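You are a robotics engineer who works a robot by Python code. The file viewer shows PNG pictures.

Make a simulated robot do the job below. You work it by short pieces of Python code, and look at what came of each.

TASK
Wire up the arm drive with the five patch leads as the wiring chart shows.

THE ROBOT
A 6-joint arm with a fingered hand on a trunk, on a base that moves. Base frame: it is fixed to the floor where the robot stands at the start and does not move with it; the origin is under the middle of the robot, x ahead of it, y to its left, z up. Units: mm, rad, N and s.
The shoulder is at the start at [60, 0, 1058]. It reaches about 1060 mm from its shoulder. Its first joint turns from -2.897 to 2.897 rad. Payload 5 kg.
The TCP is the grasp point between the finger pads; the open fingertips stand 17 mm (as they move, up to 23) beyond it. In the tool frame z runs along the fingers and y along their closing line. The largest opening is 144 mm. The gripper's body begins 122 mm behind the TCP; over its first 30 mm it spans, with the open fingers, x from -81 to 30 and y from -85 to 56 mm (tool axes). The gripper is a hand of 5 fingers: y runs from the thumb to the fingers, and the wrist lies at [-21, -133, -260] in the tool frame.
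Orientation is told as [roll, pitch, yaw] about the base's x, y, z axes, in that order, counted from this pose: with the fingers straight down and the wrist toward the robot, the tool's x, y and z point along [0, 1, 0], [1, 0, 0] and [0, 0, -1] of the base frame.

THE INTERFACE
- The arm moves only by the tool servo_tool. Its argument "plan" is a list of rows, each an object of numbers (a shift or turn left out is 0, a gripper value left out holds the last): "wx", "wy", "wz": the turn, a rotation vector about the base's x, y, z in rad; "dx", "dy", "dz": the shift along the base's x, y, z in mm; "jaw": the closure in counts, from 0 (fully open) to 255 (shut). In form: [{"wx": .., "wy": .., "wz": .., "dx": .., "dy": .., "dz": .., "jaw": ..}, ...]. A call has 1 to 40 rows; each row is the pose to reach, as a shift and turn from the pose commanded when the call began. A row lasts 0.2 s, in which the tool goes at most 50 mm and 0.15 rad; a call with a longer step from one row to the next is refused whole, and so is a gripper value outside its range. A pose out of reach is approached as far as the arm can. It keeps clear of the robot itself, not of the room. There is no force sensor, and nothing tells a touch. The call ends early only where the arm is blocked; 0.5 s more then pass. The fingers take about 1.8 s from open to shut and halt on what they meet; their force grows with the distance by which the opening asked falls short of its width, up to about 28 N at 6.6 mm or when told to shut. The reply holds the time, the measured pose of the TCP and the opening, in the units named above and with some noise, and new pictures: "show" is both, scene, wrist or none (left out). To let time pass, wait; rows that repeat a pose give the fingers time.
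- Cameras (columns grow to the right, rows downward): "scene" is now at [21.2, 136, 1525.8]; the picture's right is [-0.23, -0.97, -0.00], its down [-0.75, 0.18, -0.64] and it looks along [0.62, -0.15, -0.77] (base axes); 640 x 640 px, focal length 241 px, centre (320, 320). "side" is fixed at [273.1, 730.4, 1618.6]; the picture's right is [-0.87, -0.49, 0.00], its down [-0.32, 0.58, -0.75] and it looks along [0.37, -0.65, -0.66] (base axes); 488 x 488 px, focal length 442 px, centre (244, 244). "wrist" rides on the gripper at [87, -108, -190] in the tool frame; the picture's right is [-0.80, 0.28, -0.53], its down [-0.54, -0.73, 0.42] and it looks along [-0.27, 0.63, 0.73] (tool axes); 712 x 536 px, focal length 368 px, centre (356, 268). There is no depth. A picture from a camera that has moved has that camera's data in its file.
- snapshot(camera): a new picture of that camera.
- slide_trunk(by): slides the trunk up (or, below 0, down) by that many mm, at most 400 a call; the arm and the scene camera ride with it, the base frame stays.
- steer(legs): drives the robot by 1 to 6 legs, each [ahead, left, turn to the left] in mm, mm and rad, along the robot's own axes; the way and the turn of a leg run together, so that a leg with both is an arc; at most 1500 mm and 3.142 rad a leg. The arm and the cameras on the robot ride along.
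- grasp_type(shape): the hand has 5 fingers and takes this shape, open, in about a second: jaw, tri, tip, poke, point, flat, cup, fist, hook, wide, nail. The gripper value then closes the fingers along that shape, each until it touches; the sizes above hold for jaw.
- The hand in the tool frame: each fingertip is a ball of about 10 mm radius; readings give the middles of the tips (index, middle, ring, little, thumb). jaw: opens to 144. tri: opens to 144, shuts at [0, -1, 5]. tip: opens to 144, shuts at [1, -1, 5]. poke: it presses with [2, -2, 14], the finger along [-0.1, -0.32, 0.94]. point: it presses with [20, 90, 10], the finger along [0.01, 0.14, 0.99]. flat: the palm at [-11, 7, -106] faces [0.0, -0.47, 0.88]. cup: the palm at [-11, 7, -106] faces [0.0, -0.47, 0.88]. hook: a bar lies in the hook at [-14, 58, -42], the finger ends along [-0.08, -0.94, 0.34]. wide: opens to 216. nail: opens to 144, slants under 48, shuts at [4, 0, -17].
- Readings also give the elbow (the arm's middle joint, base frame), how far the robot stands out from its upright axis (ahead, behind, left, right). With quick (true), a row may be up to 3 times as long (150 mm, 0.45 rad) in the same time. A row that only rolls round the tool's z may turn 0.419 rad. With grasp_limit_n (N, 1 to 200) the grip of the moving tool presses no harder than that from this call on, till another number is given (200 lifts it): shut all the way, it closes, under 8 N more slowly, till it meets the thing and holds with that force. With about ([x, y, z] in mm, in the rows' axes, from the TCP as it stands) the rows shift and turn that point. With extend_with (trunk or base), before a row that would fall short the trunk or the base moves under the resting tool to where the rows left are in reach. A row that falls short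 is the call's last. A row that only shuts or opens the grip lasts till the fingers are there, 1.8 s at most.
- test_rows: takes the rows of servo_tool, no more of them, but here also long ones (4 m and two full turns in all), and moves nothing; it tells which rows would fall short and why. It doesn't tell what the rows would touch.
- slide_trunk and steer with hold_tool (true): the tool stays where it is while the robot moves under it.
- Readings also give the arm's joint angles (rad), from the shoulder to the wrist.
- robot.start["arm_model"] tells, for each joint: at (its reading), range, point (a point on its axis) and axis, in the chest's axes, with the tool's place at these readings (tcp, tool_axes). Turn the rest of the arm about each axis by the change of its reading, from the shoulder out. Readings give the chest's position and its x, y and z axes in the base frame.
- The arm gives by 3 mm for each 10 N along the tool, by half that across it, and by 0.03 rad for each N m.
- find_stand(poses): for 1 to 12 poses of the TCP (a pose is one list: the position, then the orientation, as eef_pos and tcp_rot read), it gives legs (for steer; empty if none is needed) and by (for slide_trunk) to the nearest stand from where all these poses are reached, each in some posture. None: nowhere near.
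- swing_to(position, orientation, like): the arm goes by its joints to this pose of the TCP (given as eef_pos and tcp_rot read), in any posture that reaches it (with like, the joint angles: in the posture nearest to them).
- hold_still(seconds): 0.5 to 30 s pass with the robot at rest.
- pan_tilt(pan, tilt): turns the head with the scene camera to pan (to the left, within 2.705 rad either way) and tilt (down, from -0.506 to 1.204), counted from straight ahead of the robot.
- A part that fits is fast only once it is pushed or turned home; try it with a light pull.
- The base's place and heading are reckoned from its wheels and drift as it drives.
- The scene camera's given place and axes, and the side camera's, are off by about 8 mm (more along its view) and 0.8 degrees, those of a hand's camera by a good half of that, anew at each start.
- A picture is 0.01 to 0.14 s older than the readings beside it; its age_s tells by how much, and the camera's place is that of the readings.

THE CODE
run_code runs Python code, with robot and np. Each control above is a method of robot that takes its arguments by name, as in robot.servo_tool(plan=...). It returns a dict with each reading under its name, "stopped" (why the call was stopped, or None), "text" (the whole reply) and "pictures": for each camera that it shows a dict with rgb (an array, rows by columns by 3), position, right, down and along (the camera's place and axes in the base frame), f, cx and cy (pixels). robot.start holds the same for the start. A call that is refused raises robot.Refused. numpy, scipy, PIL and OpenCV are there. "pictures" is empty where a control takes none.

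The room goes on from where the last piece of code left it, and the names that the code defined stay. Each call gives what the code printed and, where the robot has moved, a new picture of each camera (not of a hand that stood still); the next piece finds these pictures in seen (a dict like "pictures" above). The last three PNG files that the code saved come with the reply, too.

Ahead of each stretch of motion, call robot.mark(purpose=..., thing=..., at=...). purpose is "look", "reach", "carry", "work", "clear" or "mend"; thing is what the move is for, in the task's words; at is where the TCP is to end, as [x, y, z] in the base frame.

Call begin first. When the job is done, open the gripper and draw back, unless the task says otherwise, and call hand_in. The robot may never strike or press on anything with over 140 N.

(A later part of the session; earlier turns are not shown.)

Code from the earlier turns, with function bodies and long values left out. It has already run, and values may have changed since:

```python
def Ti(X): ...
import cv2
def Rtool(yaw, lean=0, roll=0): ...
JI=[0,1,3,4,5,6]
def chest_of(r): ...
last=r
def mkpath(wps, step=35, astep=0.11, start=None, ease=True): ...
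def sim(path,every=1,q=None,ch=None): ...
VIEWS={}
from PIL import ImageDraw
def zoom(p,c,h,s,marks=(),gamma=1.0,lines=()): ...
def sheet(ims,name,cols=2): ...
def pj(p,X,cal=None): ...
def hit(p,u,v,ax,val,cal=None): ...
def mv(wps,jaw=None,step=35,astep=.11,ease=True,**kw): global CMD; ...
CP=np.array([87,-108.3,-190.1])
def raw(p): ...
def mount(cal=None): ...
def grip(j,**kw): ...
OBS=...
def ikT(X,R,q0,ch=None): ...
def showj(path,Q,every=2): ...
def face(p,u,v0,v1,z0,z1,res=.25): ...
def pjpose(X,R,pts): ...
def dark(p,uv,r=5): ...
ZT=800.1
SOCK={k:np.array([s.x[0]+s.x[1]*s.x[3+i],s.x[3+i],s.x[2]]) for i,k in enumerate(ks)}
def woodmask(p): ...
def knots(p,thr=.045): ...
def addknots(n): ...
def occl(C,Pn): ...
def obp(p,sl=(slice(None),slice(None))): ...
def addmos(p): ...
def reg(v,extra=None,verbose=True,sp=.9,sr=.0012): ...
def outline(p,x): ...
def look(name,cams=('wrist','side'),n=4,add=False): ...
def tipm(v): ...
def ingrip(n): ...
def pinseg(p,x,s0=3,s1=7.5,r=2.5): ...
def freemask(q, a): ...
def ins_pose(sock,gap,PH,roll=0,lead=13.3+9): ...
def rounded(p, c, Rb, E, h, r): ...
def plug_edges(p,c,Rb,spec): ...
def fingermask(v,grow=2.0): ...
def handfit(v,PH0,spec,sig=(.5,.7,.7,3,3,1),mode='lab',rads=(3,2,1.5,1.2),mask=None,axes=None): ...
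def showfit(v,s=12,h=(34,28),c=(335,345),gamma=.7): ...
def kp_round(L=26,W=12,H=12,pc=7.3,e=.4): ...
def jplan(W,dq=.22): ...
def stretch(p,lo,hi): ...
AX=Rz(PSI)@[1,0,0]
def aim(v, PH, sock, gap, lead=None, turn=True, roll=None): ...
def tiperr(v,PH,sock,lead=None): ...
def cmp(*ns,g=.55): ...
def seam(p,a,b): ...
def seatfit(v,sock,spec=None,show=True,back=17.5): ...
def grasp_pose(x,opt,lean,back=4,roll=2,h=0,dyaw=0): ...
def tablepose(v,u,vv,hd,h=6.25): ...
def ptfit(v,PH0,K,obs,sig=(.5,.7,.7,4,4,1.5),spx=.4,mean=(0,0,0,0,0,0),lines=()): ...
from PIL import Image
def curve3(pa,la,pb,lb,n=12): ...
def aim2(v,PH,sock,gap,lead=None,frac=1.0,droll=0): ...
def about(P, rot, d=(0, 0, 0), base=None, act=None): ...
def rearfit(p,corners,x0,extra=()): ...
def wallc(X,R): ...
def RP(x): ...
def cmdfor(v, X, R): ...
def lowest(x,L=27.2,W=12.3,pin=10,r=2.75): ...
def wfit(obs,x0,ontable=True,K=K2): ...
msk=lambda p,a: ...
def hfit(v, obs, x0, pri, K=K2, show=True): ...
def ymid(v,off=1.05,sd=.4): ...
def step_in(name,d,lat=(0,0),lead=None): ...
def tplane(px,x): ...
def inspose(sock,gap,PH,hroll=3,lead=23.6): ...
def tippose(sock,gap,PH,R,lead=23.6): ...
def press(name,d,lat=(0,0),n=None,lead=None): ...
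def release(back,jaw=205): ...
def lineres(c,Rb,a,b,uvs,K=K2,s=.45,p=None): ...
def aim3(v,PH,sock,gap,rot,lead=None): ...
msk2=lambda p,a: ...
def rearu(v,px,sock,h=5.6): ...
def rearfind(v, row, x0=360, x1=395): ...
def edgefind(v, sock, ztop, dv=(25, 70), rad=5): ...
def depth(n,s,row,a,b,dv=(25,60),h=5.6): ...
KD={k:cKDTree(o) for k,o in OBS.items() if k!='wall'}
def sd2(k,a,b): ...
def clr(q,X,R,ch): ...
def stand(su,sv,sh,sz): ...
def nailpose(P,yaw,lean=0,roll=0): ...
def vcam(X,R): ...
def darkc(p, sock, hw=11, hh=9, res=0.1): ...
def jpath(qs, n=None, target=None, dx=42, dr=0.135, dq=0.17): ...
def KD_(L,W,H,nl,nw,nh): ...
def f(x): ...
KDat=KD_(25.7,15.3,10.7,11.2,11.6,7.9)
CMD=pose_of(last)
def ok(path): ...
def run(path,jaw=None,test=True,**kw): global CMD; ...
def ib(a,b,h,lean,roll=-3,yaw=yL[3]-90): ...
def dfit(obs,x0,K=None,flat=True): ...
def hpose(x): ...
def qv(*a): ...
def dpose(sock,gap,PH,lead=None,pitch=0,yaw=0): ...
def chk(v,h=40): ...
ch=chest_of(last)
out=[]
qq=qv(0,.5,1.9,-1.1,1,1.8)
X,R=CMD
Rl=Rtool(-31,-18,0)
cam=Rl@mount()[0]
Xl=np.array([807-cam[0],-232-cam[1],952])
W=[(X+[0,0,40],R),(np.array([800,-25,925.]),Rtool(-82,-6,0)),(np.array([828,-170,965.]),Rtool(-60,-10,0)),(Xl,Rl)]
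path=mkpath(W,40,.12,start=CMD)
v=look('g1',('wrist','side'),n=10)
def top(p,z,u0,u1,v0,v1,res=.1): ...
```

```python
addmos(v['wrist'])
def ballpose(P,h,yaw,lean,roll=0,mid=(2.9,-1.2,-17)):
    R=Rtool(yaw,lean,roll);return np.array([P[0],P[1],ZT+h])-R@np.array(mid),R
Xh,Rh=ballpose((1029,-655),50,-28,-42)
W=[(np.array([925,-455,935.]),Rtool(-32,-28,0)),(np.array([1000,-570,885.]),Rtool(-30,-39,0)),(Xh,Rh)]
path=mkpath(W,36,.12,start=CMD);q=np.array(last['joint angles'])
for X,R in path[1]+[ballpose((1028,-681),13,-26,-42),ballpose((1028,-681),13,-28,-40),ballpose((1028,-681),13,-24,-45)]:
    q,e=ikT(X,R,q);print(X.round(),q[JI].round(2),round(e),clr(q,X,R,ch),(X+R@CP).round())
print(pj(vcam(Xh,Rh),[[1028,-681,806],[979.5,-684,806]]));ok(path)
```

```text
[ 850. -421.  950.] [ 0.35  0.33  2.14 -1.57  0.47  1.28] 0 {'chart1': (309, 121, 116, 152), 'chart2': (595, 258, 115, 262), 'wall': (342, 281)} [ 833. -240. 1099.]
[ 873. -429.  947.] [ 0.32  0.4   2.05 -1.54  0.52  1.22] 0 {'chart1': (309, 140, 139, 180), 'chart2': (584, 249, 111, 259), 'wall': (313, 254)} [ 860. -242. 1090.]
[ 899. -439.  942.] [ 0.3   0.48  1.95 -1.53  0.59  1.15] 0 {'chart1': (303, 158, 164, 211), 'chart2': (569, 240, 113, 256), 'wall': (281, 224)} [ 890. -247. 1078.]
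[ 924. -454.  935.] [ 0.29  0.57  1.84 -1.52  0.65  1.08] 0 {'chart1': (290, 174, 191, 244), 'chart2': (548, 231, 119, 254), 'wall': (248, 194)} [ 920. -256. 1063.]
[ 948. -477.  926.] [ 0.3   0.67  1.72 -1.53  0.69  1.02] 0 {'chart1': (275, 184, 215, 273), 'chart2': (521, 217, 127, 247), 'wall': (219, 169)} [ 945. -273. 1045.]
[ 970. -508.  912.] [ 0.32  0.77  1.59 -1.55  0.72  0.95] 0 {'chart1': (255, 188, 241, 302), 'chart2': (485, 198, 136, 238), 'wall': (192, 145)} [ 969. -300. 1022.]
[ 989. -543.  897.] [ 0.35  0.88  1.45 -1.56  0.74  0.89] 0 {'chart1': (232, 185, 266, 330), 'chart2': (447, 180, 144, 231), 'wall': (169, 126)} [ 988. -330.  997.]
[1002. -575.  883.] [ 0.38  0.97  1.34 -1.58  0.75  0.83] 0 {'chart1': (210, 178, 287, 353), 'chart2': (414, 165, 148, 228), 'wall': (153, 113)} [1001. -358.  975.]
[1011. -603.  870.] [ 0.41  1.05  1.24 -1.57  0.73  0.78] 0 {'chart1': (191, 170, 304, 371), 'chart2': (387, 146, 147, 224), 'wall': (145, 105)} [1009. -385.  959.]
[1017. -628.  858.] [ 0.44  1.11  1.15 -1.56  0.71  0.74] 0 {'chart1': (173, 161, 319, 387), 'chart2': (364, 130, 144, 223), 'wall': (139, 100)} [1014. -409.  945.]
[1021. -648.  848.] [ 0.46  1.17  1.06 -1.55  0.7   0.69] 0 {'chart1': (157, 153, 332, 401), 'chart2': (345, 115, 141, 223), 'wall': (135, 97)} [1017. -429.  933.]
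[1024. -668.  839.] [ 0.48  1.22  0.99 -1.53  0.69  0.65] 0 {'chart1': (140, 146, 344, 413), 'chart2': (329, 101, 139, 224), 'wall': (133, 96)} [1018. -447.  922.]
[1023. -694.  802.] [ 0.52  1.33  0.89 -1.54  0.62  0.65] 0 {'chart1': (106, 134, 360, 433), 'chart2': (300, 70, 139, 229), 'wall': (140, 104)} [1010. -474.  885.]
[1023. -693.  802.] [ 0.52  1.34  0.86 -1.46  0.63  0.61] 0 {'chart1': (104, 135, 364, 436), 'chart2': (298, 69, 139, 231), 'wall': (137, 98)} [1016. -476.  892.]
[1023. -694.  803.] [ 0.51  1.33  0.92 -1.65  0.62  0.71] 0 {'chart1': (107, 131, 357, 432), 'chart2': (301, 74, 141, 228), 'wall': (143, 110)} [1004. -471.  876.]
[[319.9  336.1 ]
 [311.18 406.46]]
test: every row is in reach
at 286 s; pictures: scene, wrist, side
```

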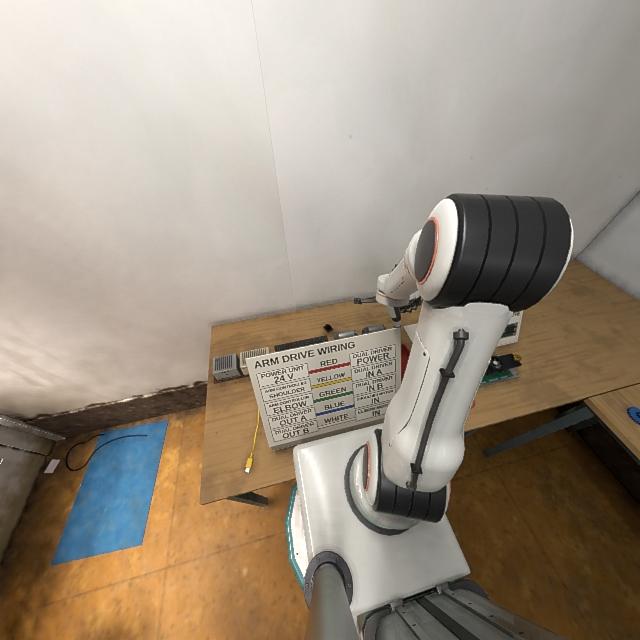

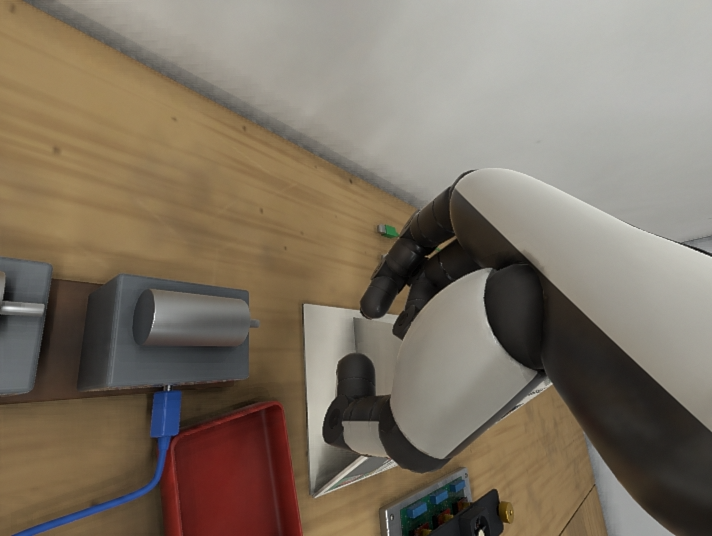

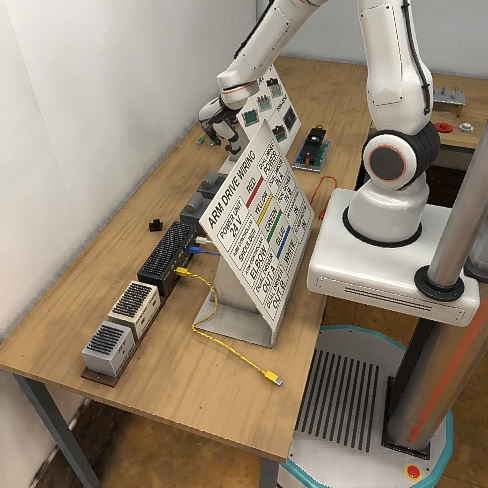

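```python
vv=VIEWS['f11'];print(pj(vv['side'],[850,-500,1070]),pj(vv['scene'],[850,-500,1070]),pj(vv['scene'],[683,-307,1118]))
sheet([zoom(vv['side'],(227,100),20,10,marks=[pj(vv['side'],[850,-500,1070])]),zoom(vv['scene'],(420,305),40,5,marks=[pj(vv['scene'],[850,-500,1070]),pj(vv['scene'],[683,-307,1118])])],'b.png')
run(path,204)
v=look('g2',('wrist','side','scene'),n=6);v['cmd']=CMD
zoom(v['wrist'],(330,370),90,6,gamma=.7,marks=list(tipm(v))).save('a.png')
```

```text
[228.34  97.43] [423.1  287.17] [394.71 324.55]
test: every row is in reach
t 289.5 stop None X [1024.7 -664.9  836.4] rpy [-41.8  -0.1 -27.8] w 29.0 tips [2.8, 23.7, -16.2] [2.9, -26.2, -17.8] q [0.48, 1.208, 0.0, 1.021, -1.553, 0.675, 0.688] chestz 1177.7
   err [ 1.   2.6 -3. ] [ 0.13 -0.13  0.21]
reg d [-0.65 -0.77  0.43] [-0.06 -0.01  0.13] sd [0.1  0.16 0.14] ncc 0.89 n 10495 TCP [1022.79 -666.23  837.82]
at 290 s; pictures: scene, wrist, side, b.png, a.png
```

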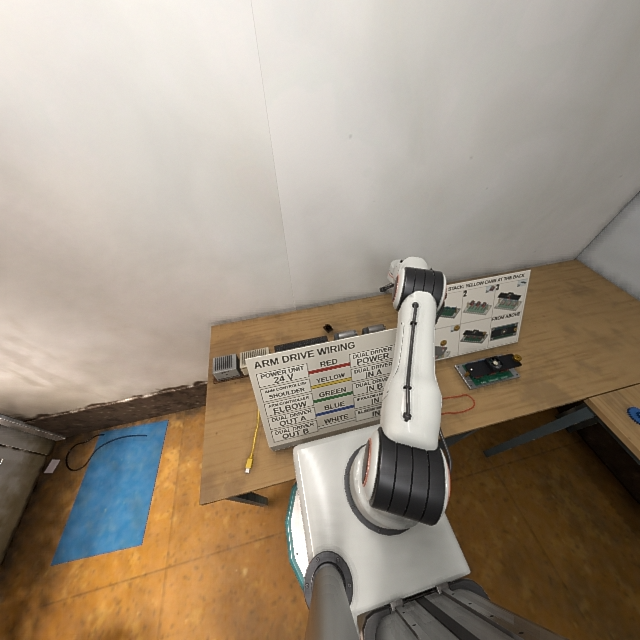

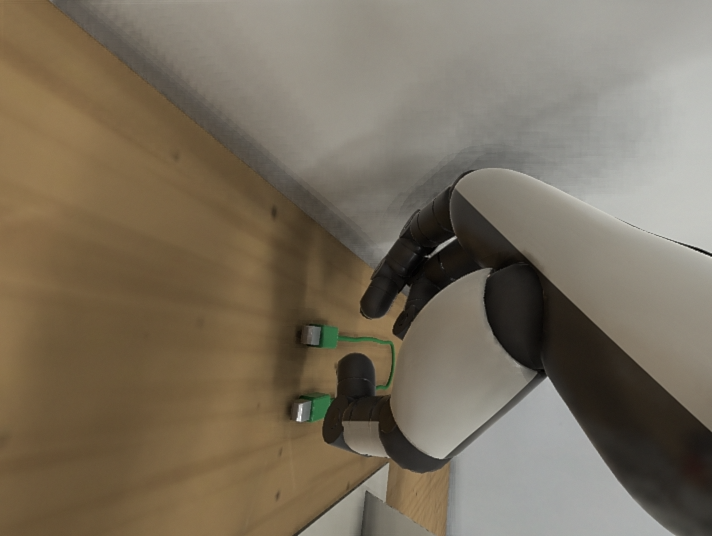

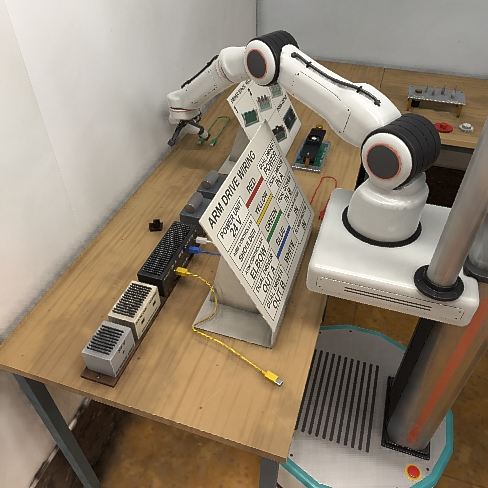

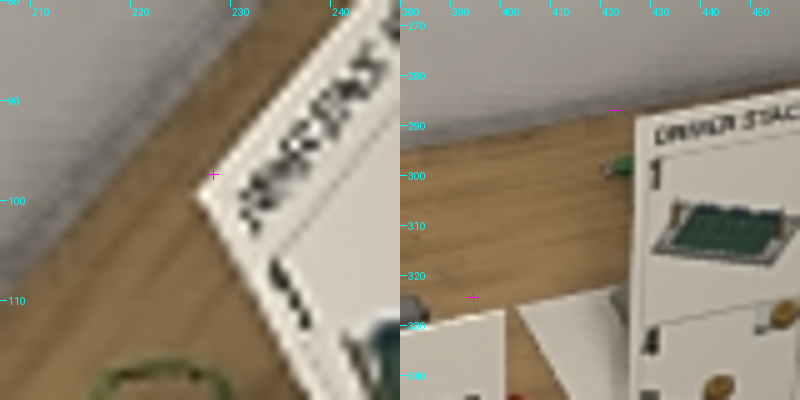

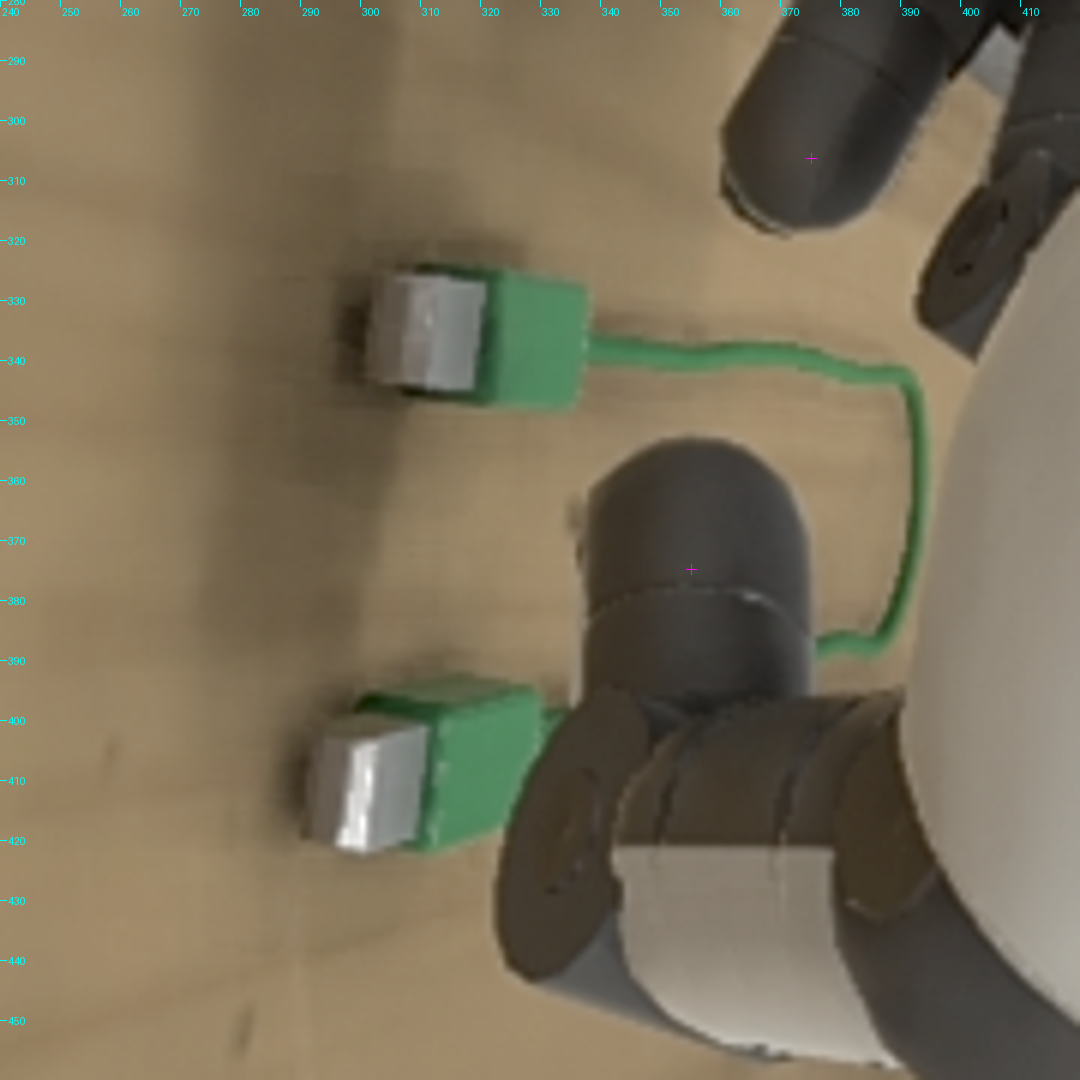

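```python
p=v['wrist']
gA=dfit([(p,'NFF',(310.8,325.7)),(p,'NFN',(308.3,344.7)),(p,'TFF',(322.8,324.7)),(p,'TRF',(338.3,327.2)),(p,'TRN',(336.3,348)),(p,'TFN',(320.5,348))],[1028,-681,92])
gB=dfit([(p,'NFF',(302,403)),(p,'NFN',(299.5,422)),(p,'TFF',(313.3,397.2)),(p,'TRF',(330,394.3)),(p,'TFN',(310.8,422.2))],[979,-684,92])
Rp=RP(gA);print((gB[:3]-gA[:3])@Rp)
OBS['chart2']=OBS['chart2']+[2,8,0];KD['chart2']=type(KD['chart2'])(OBS['chart2'])
for yaw,lean in ((-24,-42),(-26,-42),(-26,-45),(-28,-45)):
    X,R=ballpose(gA[:2]+Rp[:2,0]*1,14,yaw,lean);q,e=ikT(X,R,np.array(last['joint angles']));print(yaw,lean,clr(q,X,R,ch),(X+R@CP).round())
    print('   knuckle',(X+R@[0,-59,-22]-gB[:3])@RP(gB),'tips',(X+np.array(last['fingertips'])[[0,4]]@R.T-gA[:3])@Rp)
```

```text
dfit [1027.55 -680.91   93.8 ] [ 3.4  1.7  3.9 -0.7 -1.3  0.6 -2.4 -0.2 -3.1 -0.5 -2.2 -0.9]
dfit [ 979.23 -683.77   93.59] [ 1.3 -0.6  1.5 -0.3 -0.5  1.6 -1.4 -0.7 -1.4  0. ]
[ 0.35 48.4   0.  ]
-24 -42 {'chart1': (118, 135, 353, 427), 'chart2': (304, 59, 128, 219), 'wall': (149, 112)} [1002. -473.  886.]
   knuckle [28.65  2.28 14.31] tips [[-11.15 -21.74   8.12]
 [ 13.13  21.87   9.24]]
-26 -42 {'chart1': (112, 134, 357, 432), 'chart2': (300, 64, 134, 226), 'wall': (143, 105)} [1009. -473.  886.]
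   knuckle [30.4   1.28 14.31] tips [[-11.9  -21.31   8.12]
 [ 13.89  21.43   9.24]]
-26 -45 {'chart1': (106, 131, 358, 436), 'chart2': (298, 71, 142, 232), 'wall': (138, 103)} [1011. -470.  877.]
   knuckle [30.66  1.13 14.24] tips [[-11.93 -21.29   8.16]
 [ 13.91  21.41   9.22]]
-28 -45 {'chart1': (98, 131, 363, 442), 'chart2': (294, 75, 148, 238), 'wall': (131, 96)} [1018. -469.  877.]
   knuckle [32.37  0.06 14.24] tips [[-12.66 -20.83   8.16]
 [ 14.65  20.95   9.22]]
at 290 s; pictures: none, as the robot has not moved
```

```python
def bp(a,h,b=0,yaw=-26,lean=-44,roll=0): return cmdfor(v,*ballpose((gA[:3]+Rp@[a,b,0])[:2],h,yaw,lean,roll))
mv([bp(22,27),bp(14,16),bp(0,14.3)],step=10)
v=look('g3',('wrist','side'),n=4);v['cmd']=CMD
X,R=v['tp'];tp=np.array(last['fingertips'])[[0,4]];print((X+tp@R.T-gA[:3])@Rp,(X+tp@R.T)[:,2]-ZT,'give',X-CMD[0])
zoom(v['wrist'],(355,350),70,7,gamma=.6,marks=list(tipm(v))+[pj(v['wrist'],y[:3]+RP(y)@KDat[k]) for k in ('NFF','NFN','TFF','TFN','TRF') for y in (gA,gB)]).save('a.png')
```

```text
test: every row is in reach
t 291.1 stop None X [1023.1 -693.8  805.2] rpy [-43.9   0.2 -26.2] w 29.0 tips [2.8, 23.7, -16.2] [2.9, -26.2, -17.8] q [0.508, 1.323, 0.0, 0.901, -1.593, 0.653, 0.67] chestz 1177.7
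   err [-0.3  1.4 -0.6] [ 0.24 -0.01  0.17]
reg d [-0.67 -0.51  0.68] [-0.01 -0.05  0.05] sd [0.12 0.16 0.14] ncc 0.9 n 8114 TCP [1022.32 -694.01  805.43]
[[-13.05 -21.09   9.64]
 [ 12.85  21.57  10.84]] [14.99 16.19] give [-1.14  1.2  -0.34]
at 291 s; pictures: scene, wrist, side, a.png
```

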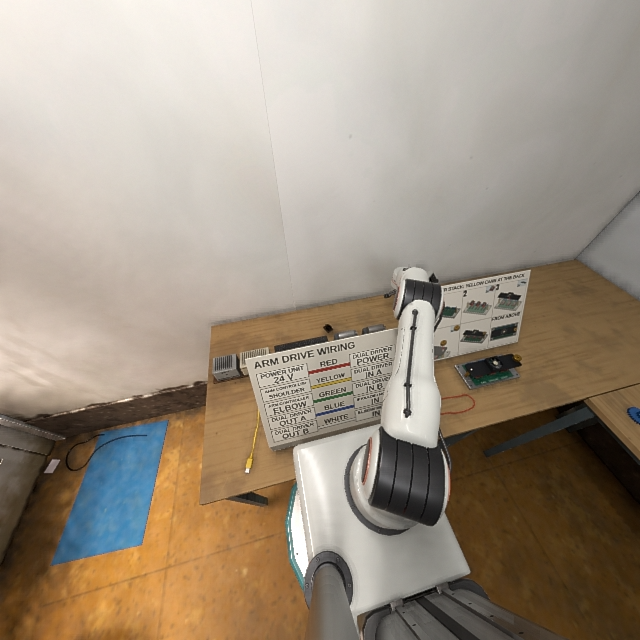

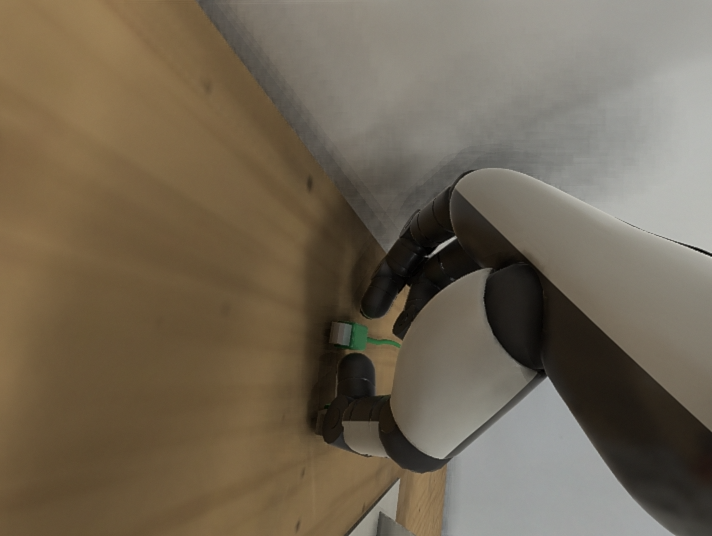

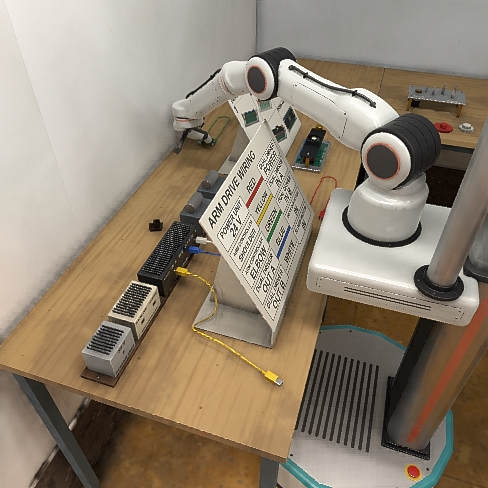

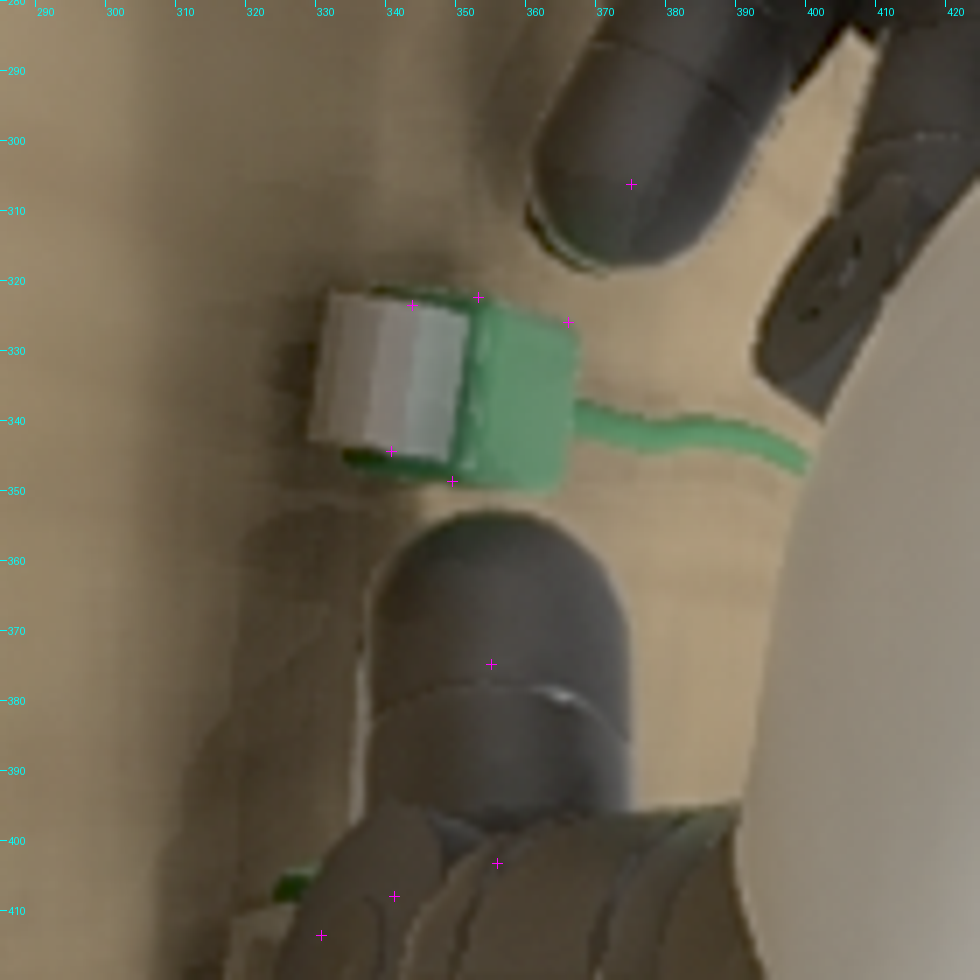

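```python
mv([bp(6.5,14.8,-.3),bp(6.5,11.3,-.3)],step=5,ease=False)
v=look('g4',('wrist',),n=3);v['cmd']=CMD
X,R=v['tp'];tp=np.array(last['fingertips'])[[0,4]];print((X+tp@R.T-gA[:3])@Rp,(X+tp@R.T)[:,2]-ZT,'give',X-CMD[0])
zoom(v['wrist'],(355,350),70,7,gamma=.6,marks=list(tipm(v))+[pj(v['wrist'],y[:3]+RP(y)@KDat[k]) for k in ('NFF','NFN','TFF','TFN','TRF') for y in (gA,gB)]).save('a.png')
```

```text
test: every row is in reach
t 292.0 stop None X [1023.6 -686.7  802. ] rpy [-43.9   0.1 -26.1] w 29.2 tips [2.8, 23.7, -16.2] [2.9, -26.2, -17.8] q [0.501, 1.319, 0.0, 0.918, -1.618, 0.658, 0.7] chestz 1177.8
   err [0.  1.9 0.5] [ 0.26 -0.    0.17]
reg d [-0.66 -0.59 -0.12] [-0.04 -0.03  0.09] sd [0.11 0.15 0.13] ncc 0.9 n 8405 TCP [1022.48 -687.72  802.55]
[[ -6.72 -21.65   6.79]
 [ 19.14  21.04   7.84]] [12.14 13.19] give [-1.06  0.9   1.02]
at 292 s; pictures: scene, wrist, side, a.png
```

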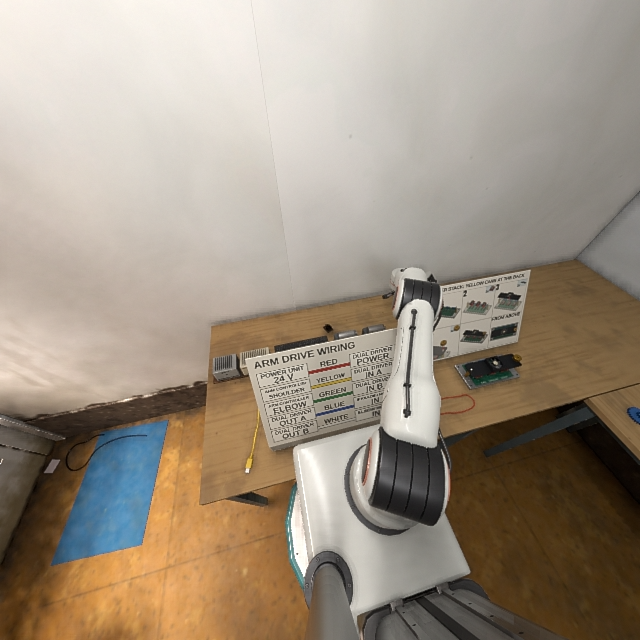

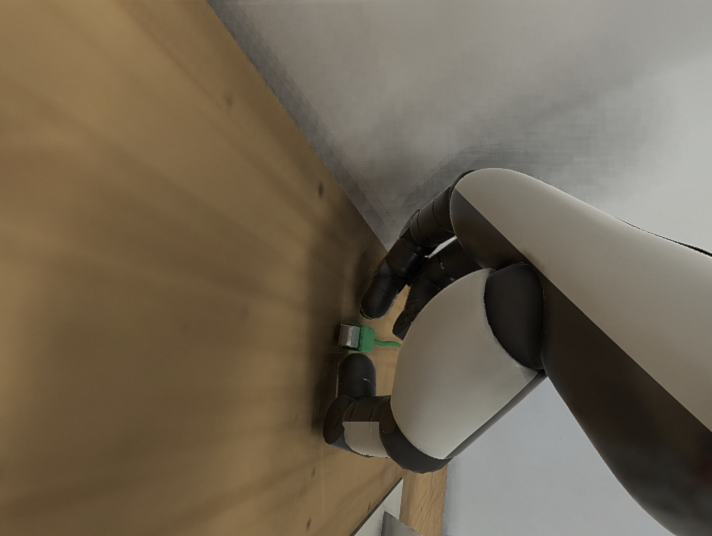

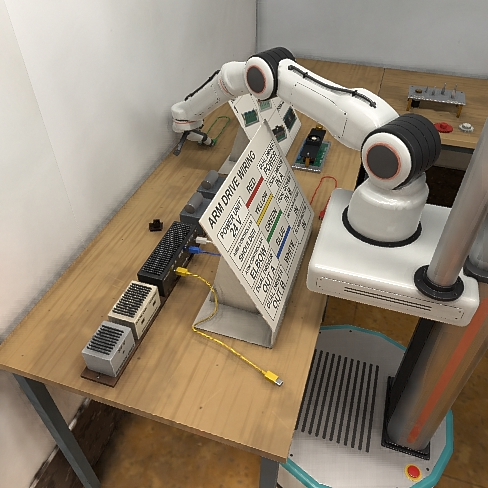

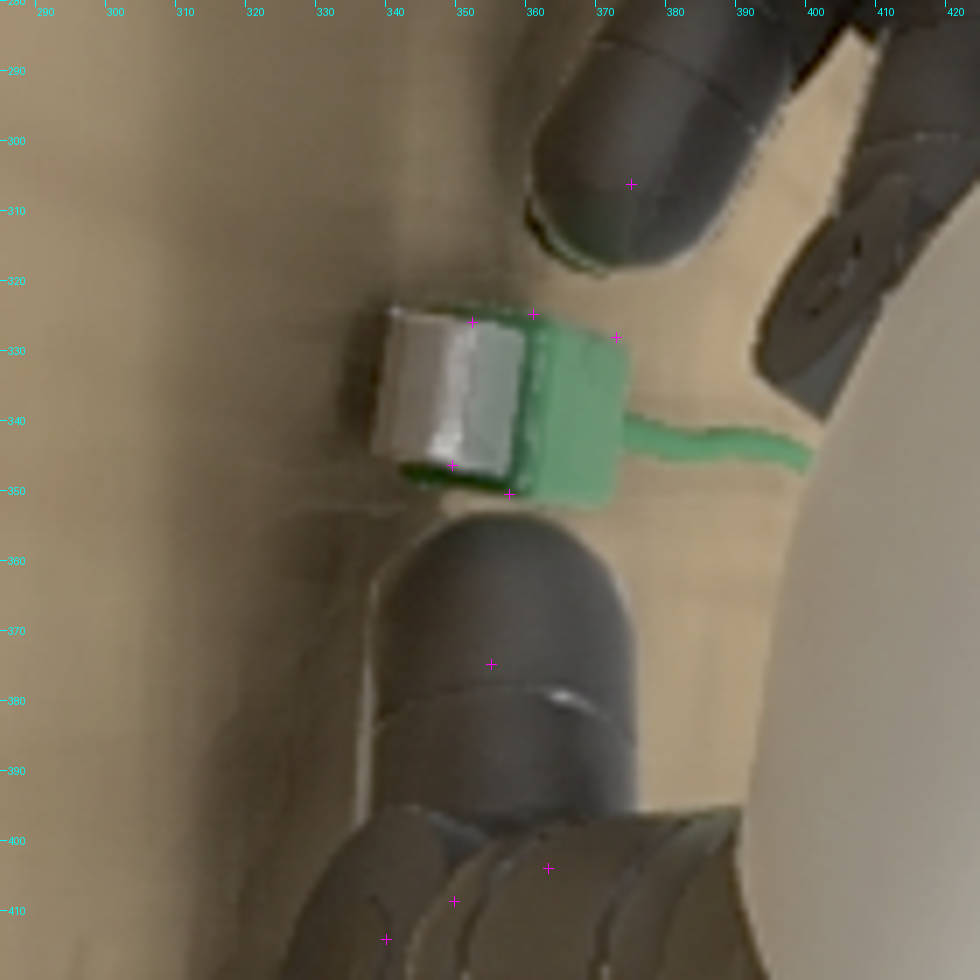

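```python
grip(255,grasp_limit_n=7)
v=look('g5',('wrist',),n=3);v['cmd']=CMD
X,R=v['tp'];tp=np.array(last['fingertips'])[[0,4]];print((X+tp@R.T-gA[:3])@Rp,(X+tp@R.T)[:,2]-ZT,'give',X-CMD[0])
zoom(v['wrist'],(355,340),50,10,gamma=.6,marks=list(tipm(v))).save('a.png')
```

```text
t 292.7 stop None X [1024.1 -687.   802.1] rpy [-44.   -0.1 -26. ] w 20.2 tips [3.8, 19.0, -16.6] [3.2, -19.6, -18.1] q [0.499, 1.318, 0.0, 0.918, -1.618, 0.656, 0.702] chestz 1177.7
   err [0.6 1.6 0.6] [ 0.1  -0.18  0.23]
reg d [-0.84 -0.43  0.65] [-0.02 -0.02  0.04] sd [0.11 0.15 0.14] ncc 0.91 n 8112 TCP [1023.74 -687.23  803.33]
[[ -3.07 -19.33   7.24]
 [ 16.61  13.88   8.61]] [12.59 13.96] give [0.2  1.4  1.81]
at 293 s; pictures: scene, wrist, side, a.png
```

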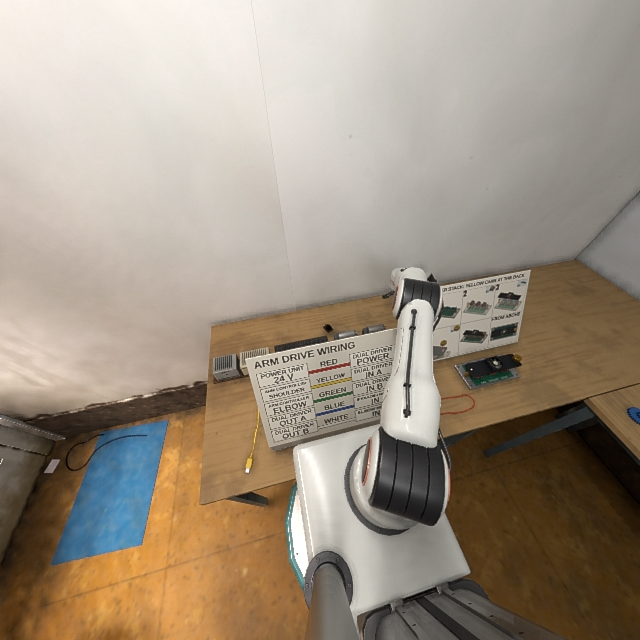

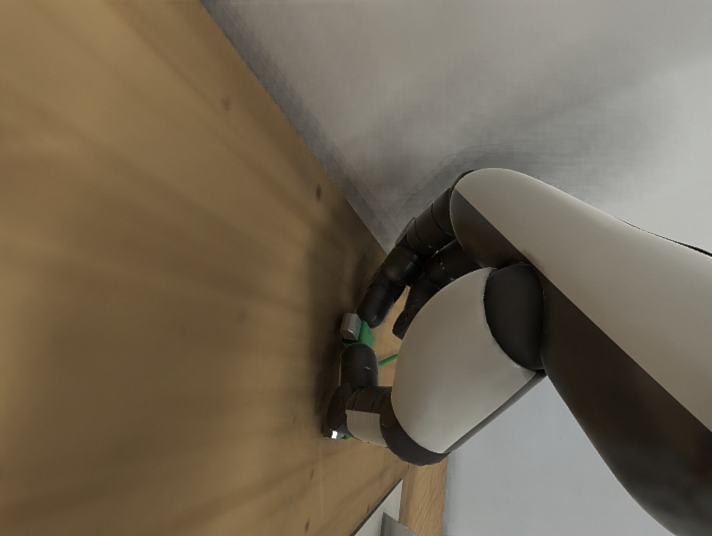

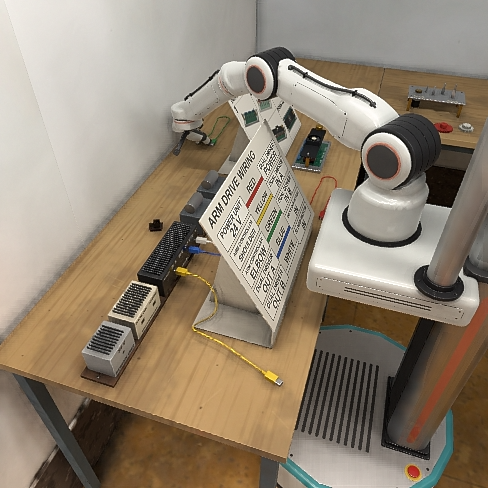

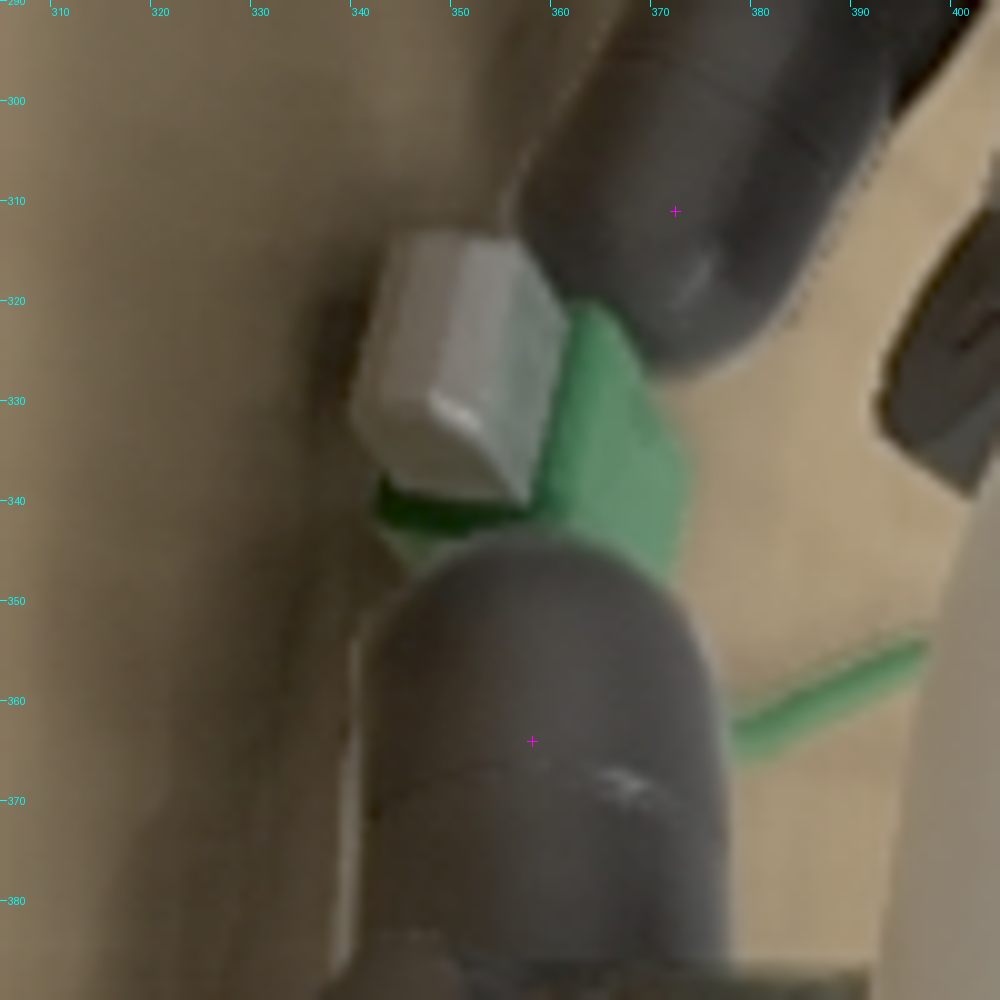

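```python
q=np.array(last['joint angles'])
for P in ((1020,-560),(1020,-520),(1020,-490),(1010,-460)):
  for yaw in (-26,-40,-52):
    X,R=ballpose(P,10.5,yaw,-6);qq,e=ikT(X,R,q);c=clr(qq,X,R,ch);print(P,yaw,qq[JI].round(2),round(e),c['chart1'][:2],c['chart2'][1:],c['wall'])
```

```text
(1020, -560) -26 [ 0.58  1.06  1.3  -0.11  0.15 -0.13] 0 (198, 161) (30, 52, 164) (213, 146)
(1020, -560) -40 [ 0.53  1.06  1.29 -0.94  0.28  0.86] 0 (194, 157) (57, 72, 196) (195, 111)
(1020, -560) -52 [ 0.49  1.08  1.25 -1.09  0.46  1.1 ] 0 (186, 155) (82, 97, 222) (175, 80)
(1020, -520) -26 [ 0.53  1.01  1.4  -0.49  0.11  0.32] 0 (208, 153) (55, 62, 185) (213, 146)
(1020, -520) -40 [ 0.48  1.01  1.38 -1.14  0.29  1.1 ] 0 (204, 152) (86, 92, 215) (195, 111)
(1020, -520) -52 [ 0.44  1.04  1.34 -1.19  0.48  1.25] 0 (195, 154) (112, 120, 239) (175, 80)
(1020, -490) -26 [ 0.49  0.98  1.46 -0.94  0.1   0.8 ] 0 (214, 148) (80, 83, 204) (213, 146)
(1020, -490) -40 [ 0.44  0.99  1.44 -1.26  0.3   1.26] 0 (209, 150) (111, 115, 233) (195, 111)
(1020, -490) -52 [ 0.39  1.01  1.39 -1.25  0.49  1.34] 0 (201, 155) (136, 140, 255) (175, 80)
(1010, -460) -26 [ 0.45  0.93  1.56 -1.53  0.1   1.43] 0 (224, 141) (103, 104, 220) (223, 156)
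(1010, -460) -40 [ 0.4   0.94  1.53 -1.43  0.32  1.45] 0 (219, 146) (134, 134, 247) (205, 121)
(1010, -460) -52 [ 0.35  0.97  1.48 -1.33  0.5   1.46] 0 (211, 154) (159, 156, 267) (185, 90)
at 293 s; pictures: none, as the robot has not moved
```

```python
robot.mark(purpose='carry',thing='green lead',at=list(Ti(np.array([1005,-510,798.]))))
tp=np.array(last['fingertips'])[[0,4]];m=tp.mean(0);X,R=v['tp'];P0=X+R@m;print(P0)
off=np.array([-1,1,-.5])
def bq(P,h,yaw,lean,roll=0): X,R=ballpose(P,h,yaw,lean,roll,mid=m);return X-off,R
W=[bq(P0[:2]+[0,12],14.5,-26,-44),bq((1022,-620),14.5,-31,-38),bq((1014,-560),14,-40,-24),bq((1008,-505),13.5,-47,-10)]
path=mkpath(W,22,.07,start=CMD);q=np.array(last['joint angles'])
for X,R in path[1][::2]: q,e=ikT(X,R,q);c=clr(q,X,R,ch);print(X.round(),q[JI].round(2),round(e),c['chart1'][:2],c['chart2'][1:],c['wall'])
run(path,255)
v=look('g6',('wrist','side'),n=4);v['cmd']=CMD
X,R=v['tp'];tp=np.array(last['fingertips'])[[0,4]];print((X+tp@R.T),'give',X-CMD[0])
zoom(v['wrist'],(355,335),50,10,gamma=.6,marks=list(tipm(v))).save('a.png')
```

```text
[1029.82 -673.98  813.38]
[1025. -677.  805.] [ 0.49  1.3   0.95 -1.63  0.67  0.72] 0 (115, 132) (82, 143, 233) (137, 101)
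[1019. -647.  804.] [ 0.46  1.25  1.03 -1.58  0.68  0.77] 0 (132, 136) (98, 143, 237) (138, 97)
[1014. -614.  803.] [ 0.44  1.19  1.11 -1.49  0.68  0.84] 0 (151, 142) (110, 142, 241) (142, 93)
[1010. -582.  801.] [ 0.43  1.13  1.19 -1.39  0.64  0.92] 0 (168, 150) (118, 138, 243) (149, 89)
[1007. -552.  799.] [ 0.42  1.07  1.28 -1.32  0.59  1.04] 0 (185, 154) (121, 133, 243) (161, 89)
[1005. -528.  798.] [ 0.42  1.03  1.36 -1.3   0.52  1.16] 0 (197, 155) (122, 128, 241) (174, 93)
[1004. -511.  798.] [ 0.42  1.    1.41 -1.29  0.48  1.26] 0 (205, 154) (123, 126, 240) (183, 97)
test: every row is in reach
t 296.3 stop None X [1005.5 -508.4  799.1] rpy [-10.1   0.1 -46.9] w 9.1 tips [4.4, 14.3, -15.2] [3.0, -18.7, -18.5] q [0.415, 0.993, 0.0, 1.415, -1.29, 0.476, 1.26] chestz 1177.7
   err [1.  2.2 1.5] [-0.02  0.1   0.13]
reg d [-1.21 -0.14 -0.55] [-0.06 -0.01  0.07] sd [0.04 0.08 0.1 ] ncc 0.93 n 11328 TCP [1004.04 -508.92  798.07]
[[1018.91 -514.56  812.28]
 [ 995.75 -491.03  815.74]] give [-0.44  1.71  0.45]
at 296 s; pictures: scene, wrist, side, a.png
```

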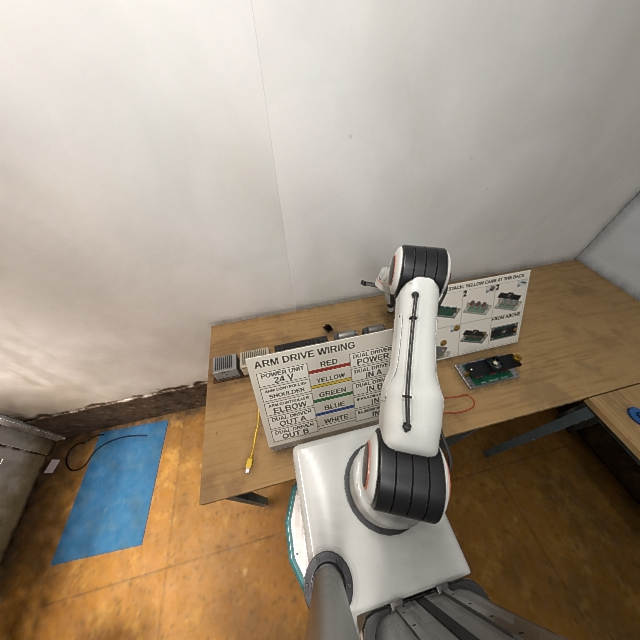

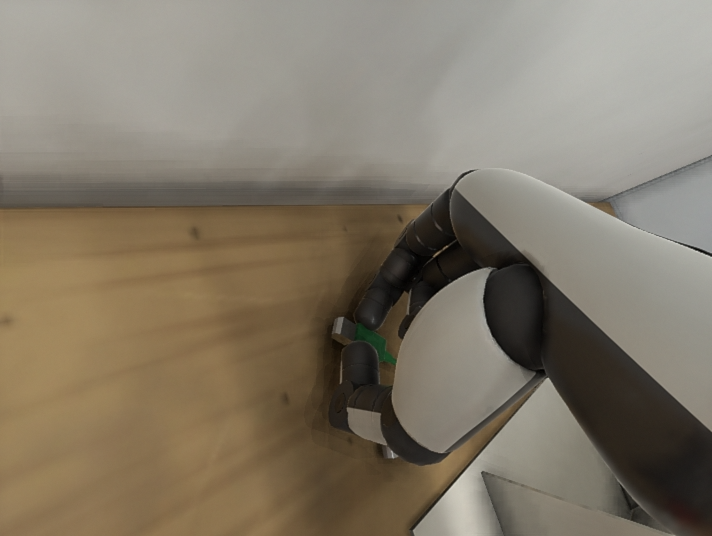

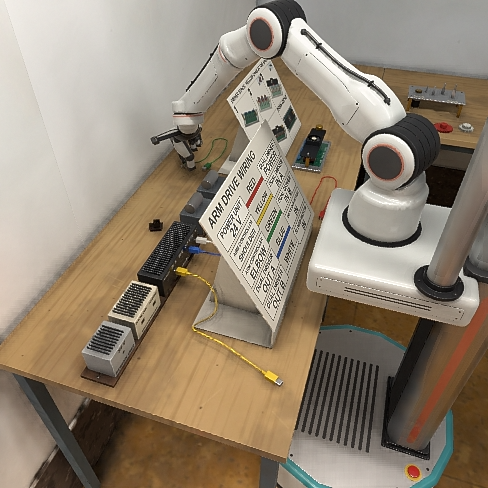

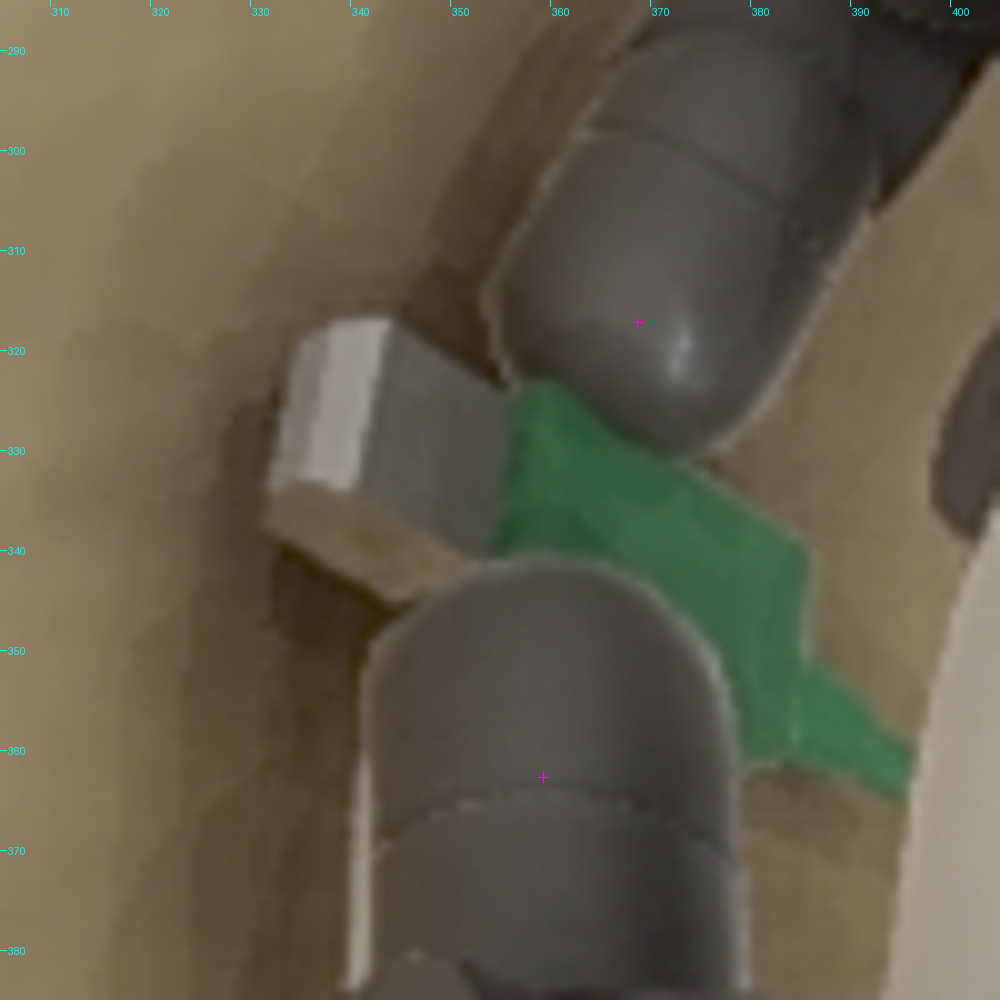

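```python
print('B nose',hit(v['wrist'],390,453,2,807))
grip(204)
v=look('g7',('wrist','side'),n=4);v['cmd']=CMD
X,R=v['tp'];tp=np.array(last['fingertips'])[[0,4]];print((X+tp@R.T),'give',X-CMD[0])
sheet([zoom(v['wrist'],(360,340),45,10,gamma=.6,marks=list(tipm(v))),zoom(v['side'],(200,150),45,10,gamma=.7)],'a.png')
```

```text
B nose [ 939.49 -499.76  807.  ]
t 297.9 stop None X [1005.4 -508.5  798.8] rpy [-10.1   0.  -46.9] w 29.1 tips [1.9, 25.5, -14.6] [2.5, -25.9, -17.9] q [0.415, 0.995, 0.0, 1.414, -1.288, 0.476, 1.26] chestz 1177.7
   err [0.9 2.2 1.2] [-0.06  0.06  0.08]
reg d [-1.13 -0.49 -0.25] [-0.05 -0.    0.08] sd [0.05 0.08 0.11] ncc 0.92 n 11013 TCP [1003.97 -509.21  797.82]
[[1024.62 -524.79  811.87]
 [ 990.34 -486.47  815.  ]] give [-0.51  1.42  0.2 ]
at 298 s; pictures: scene, wrist, side, a.png
```

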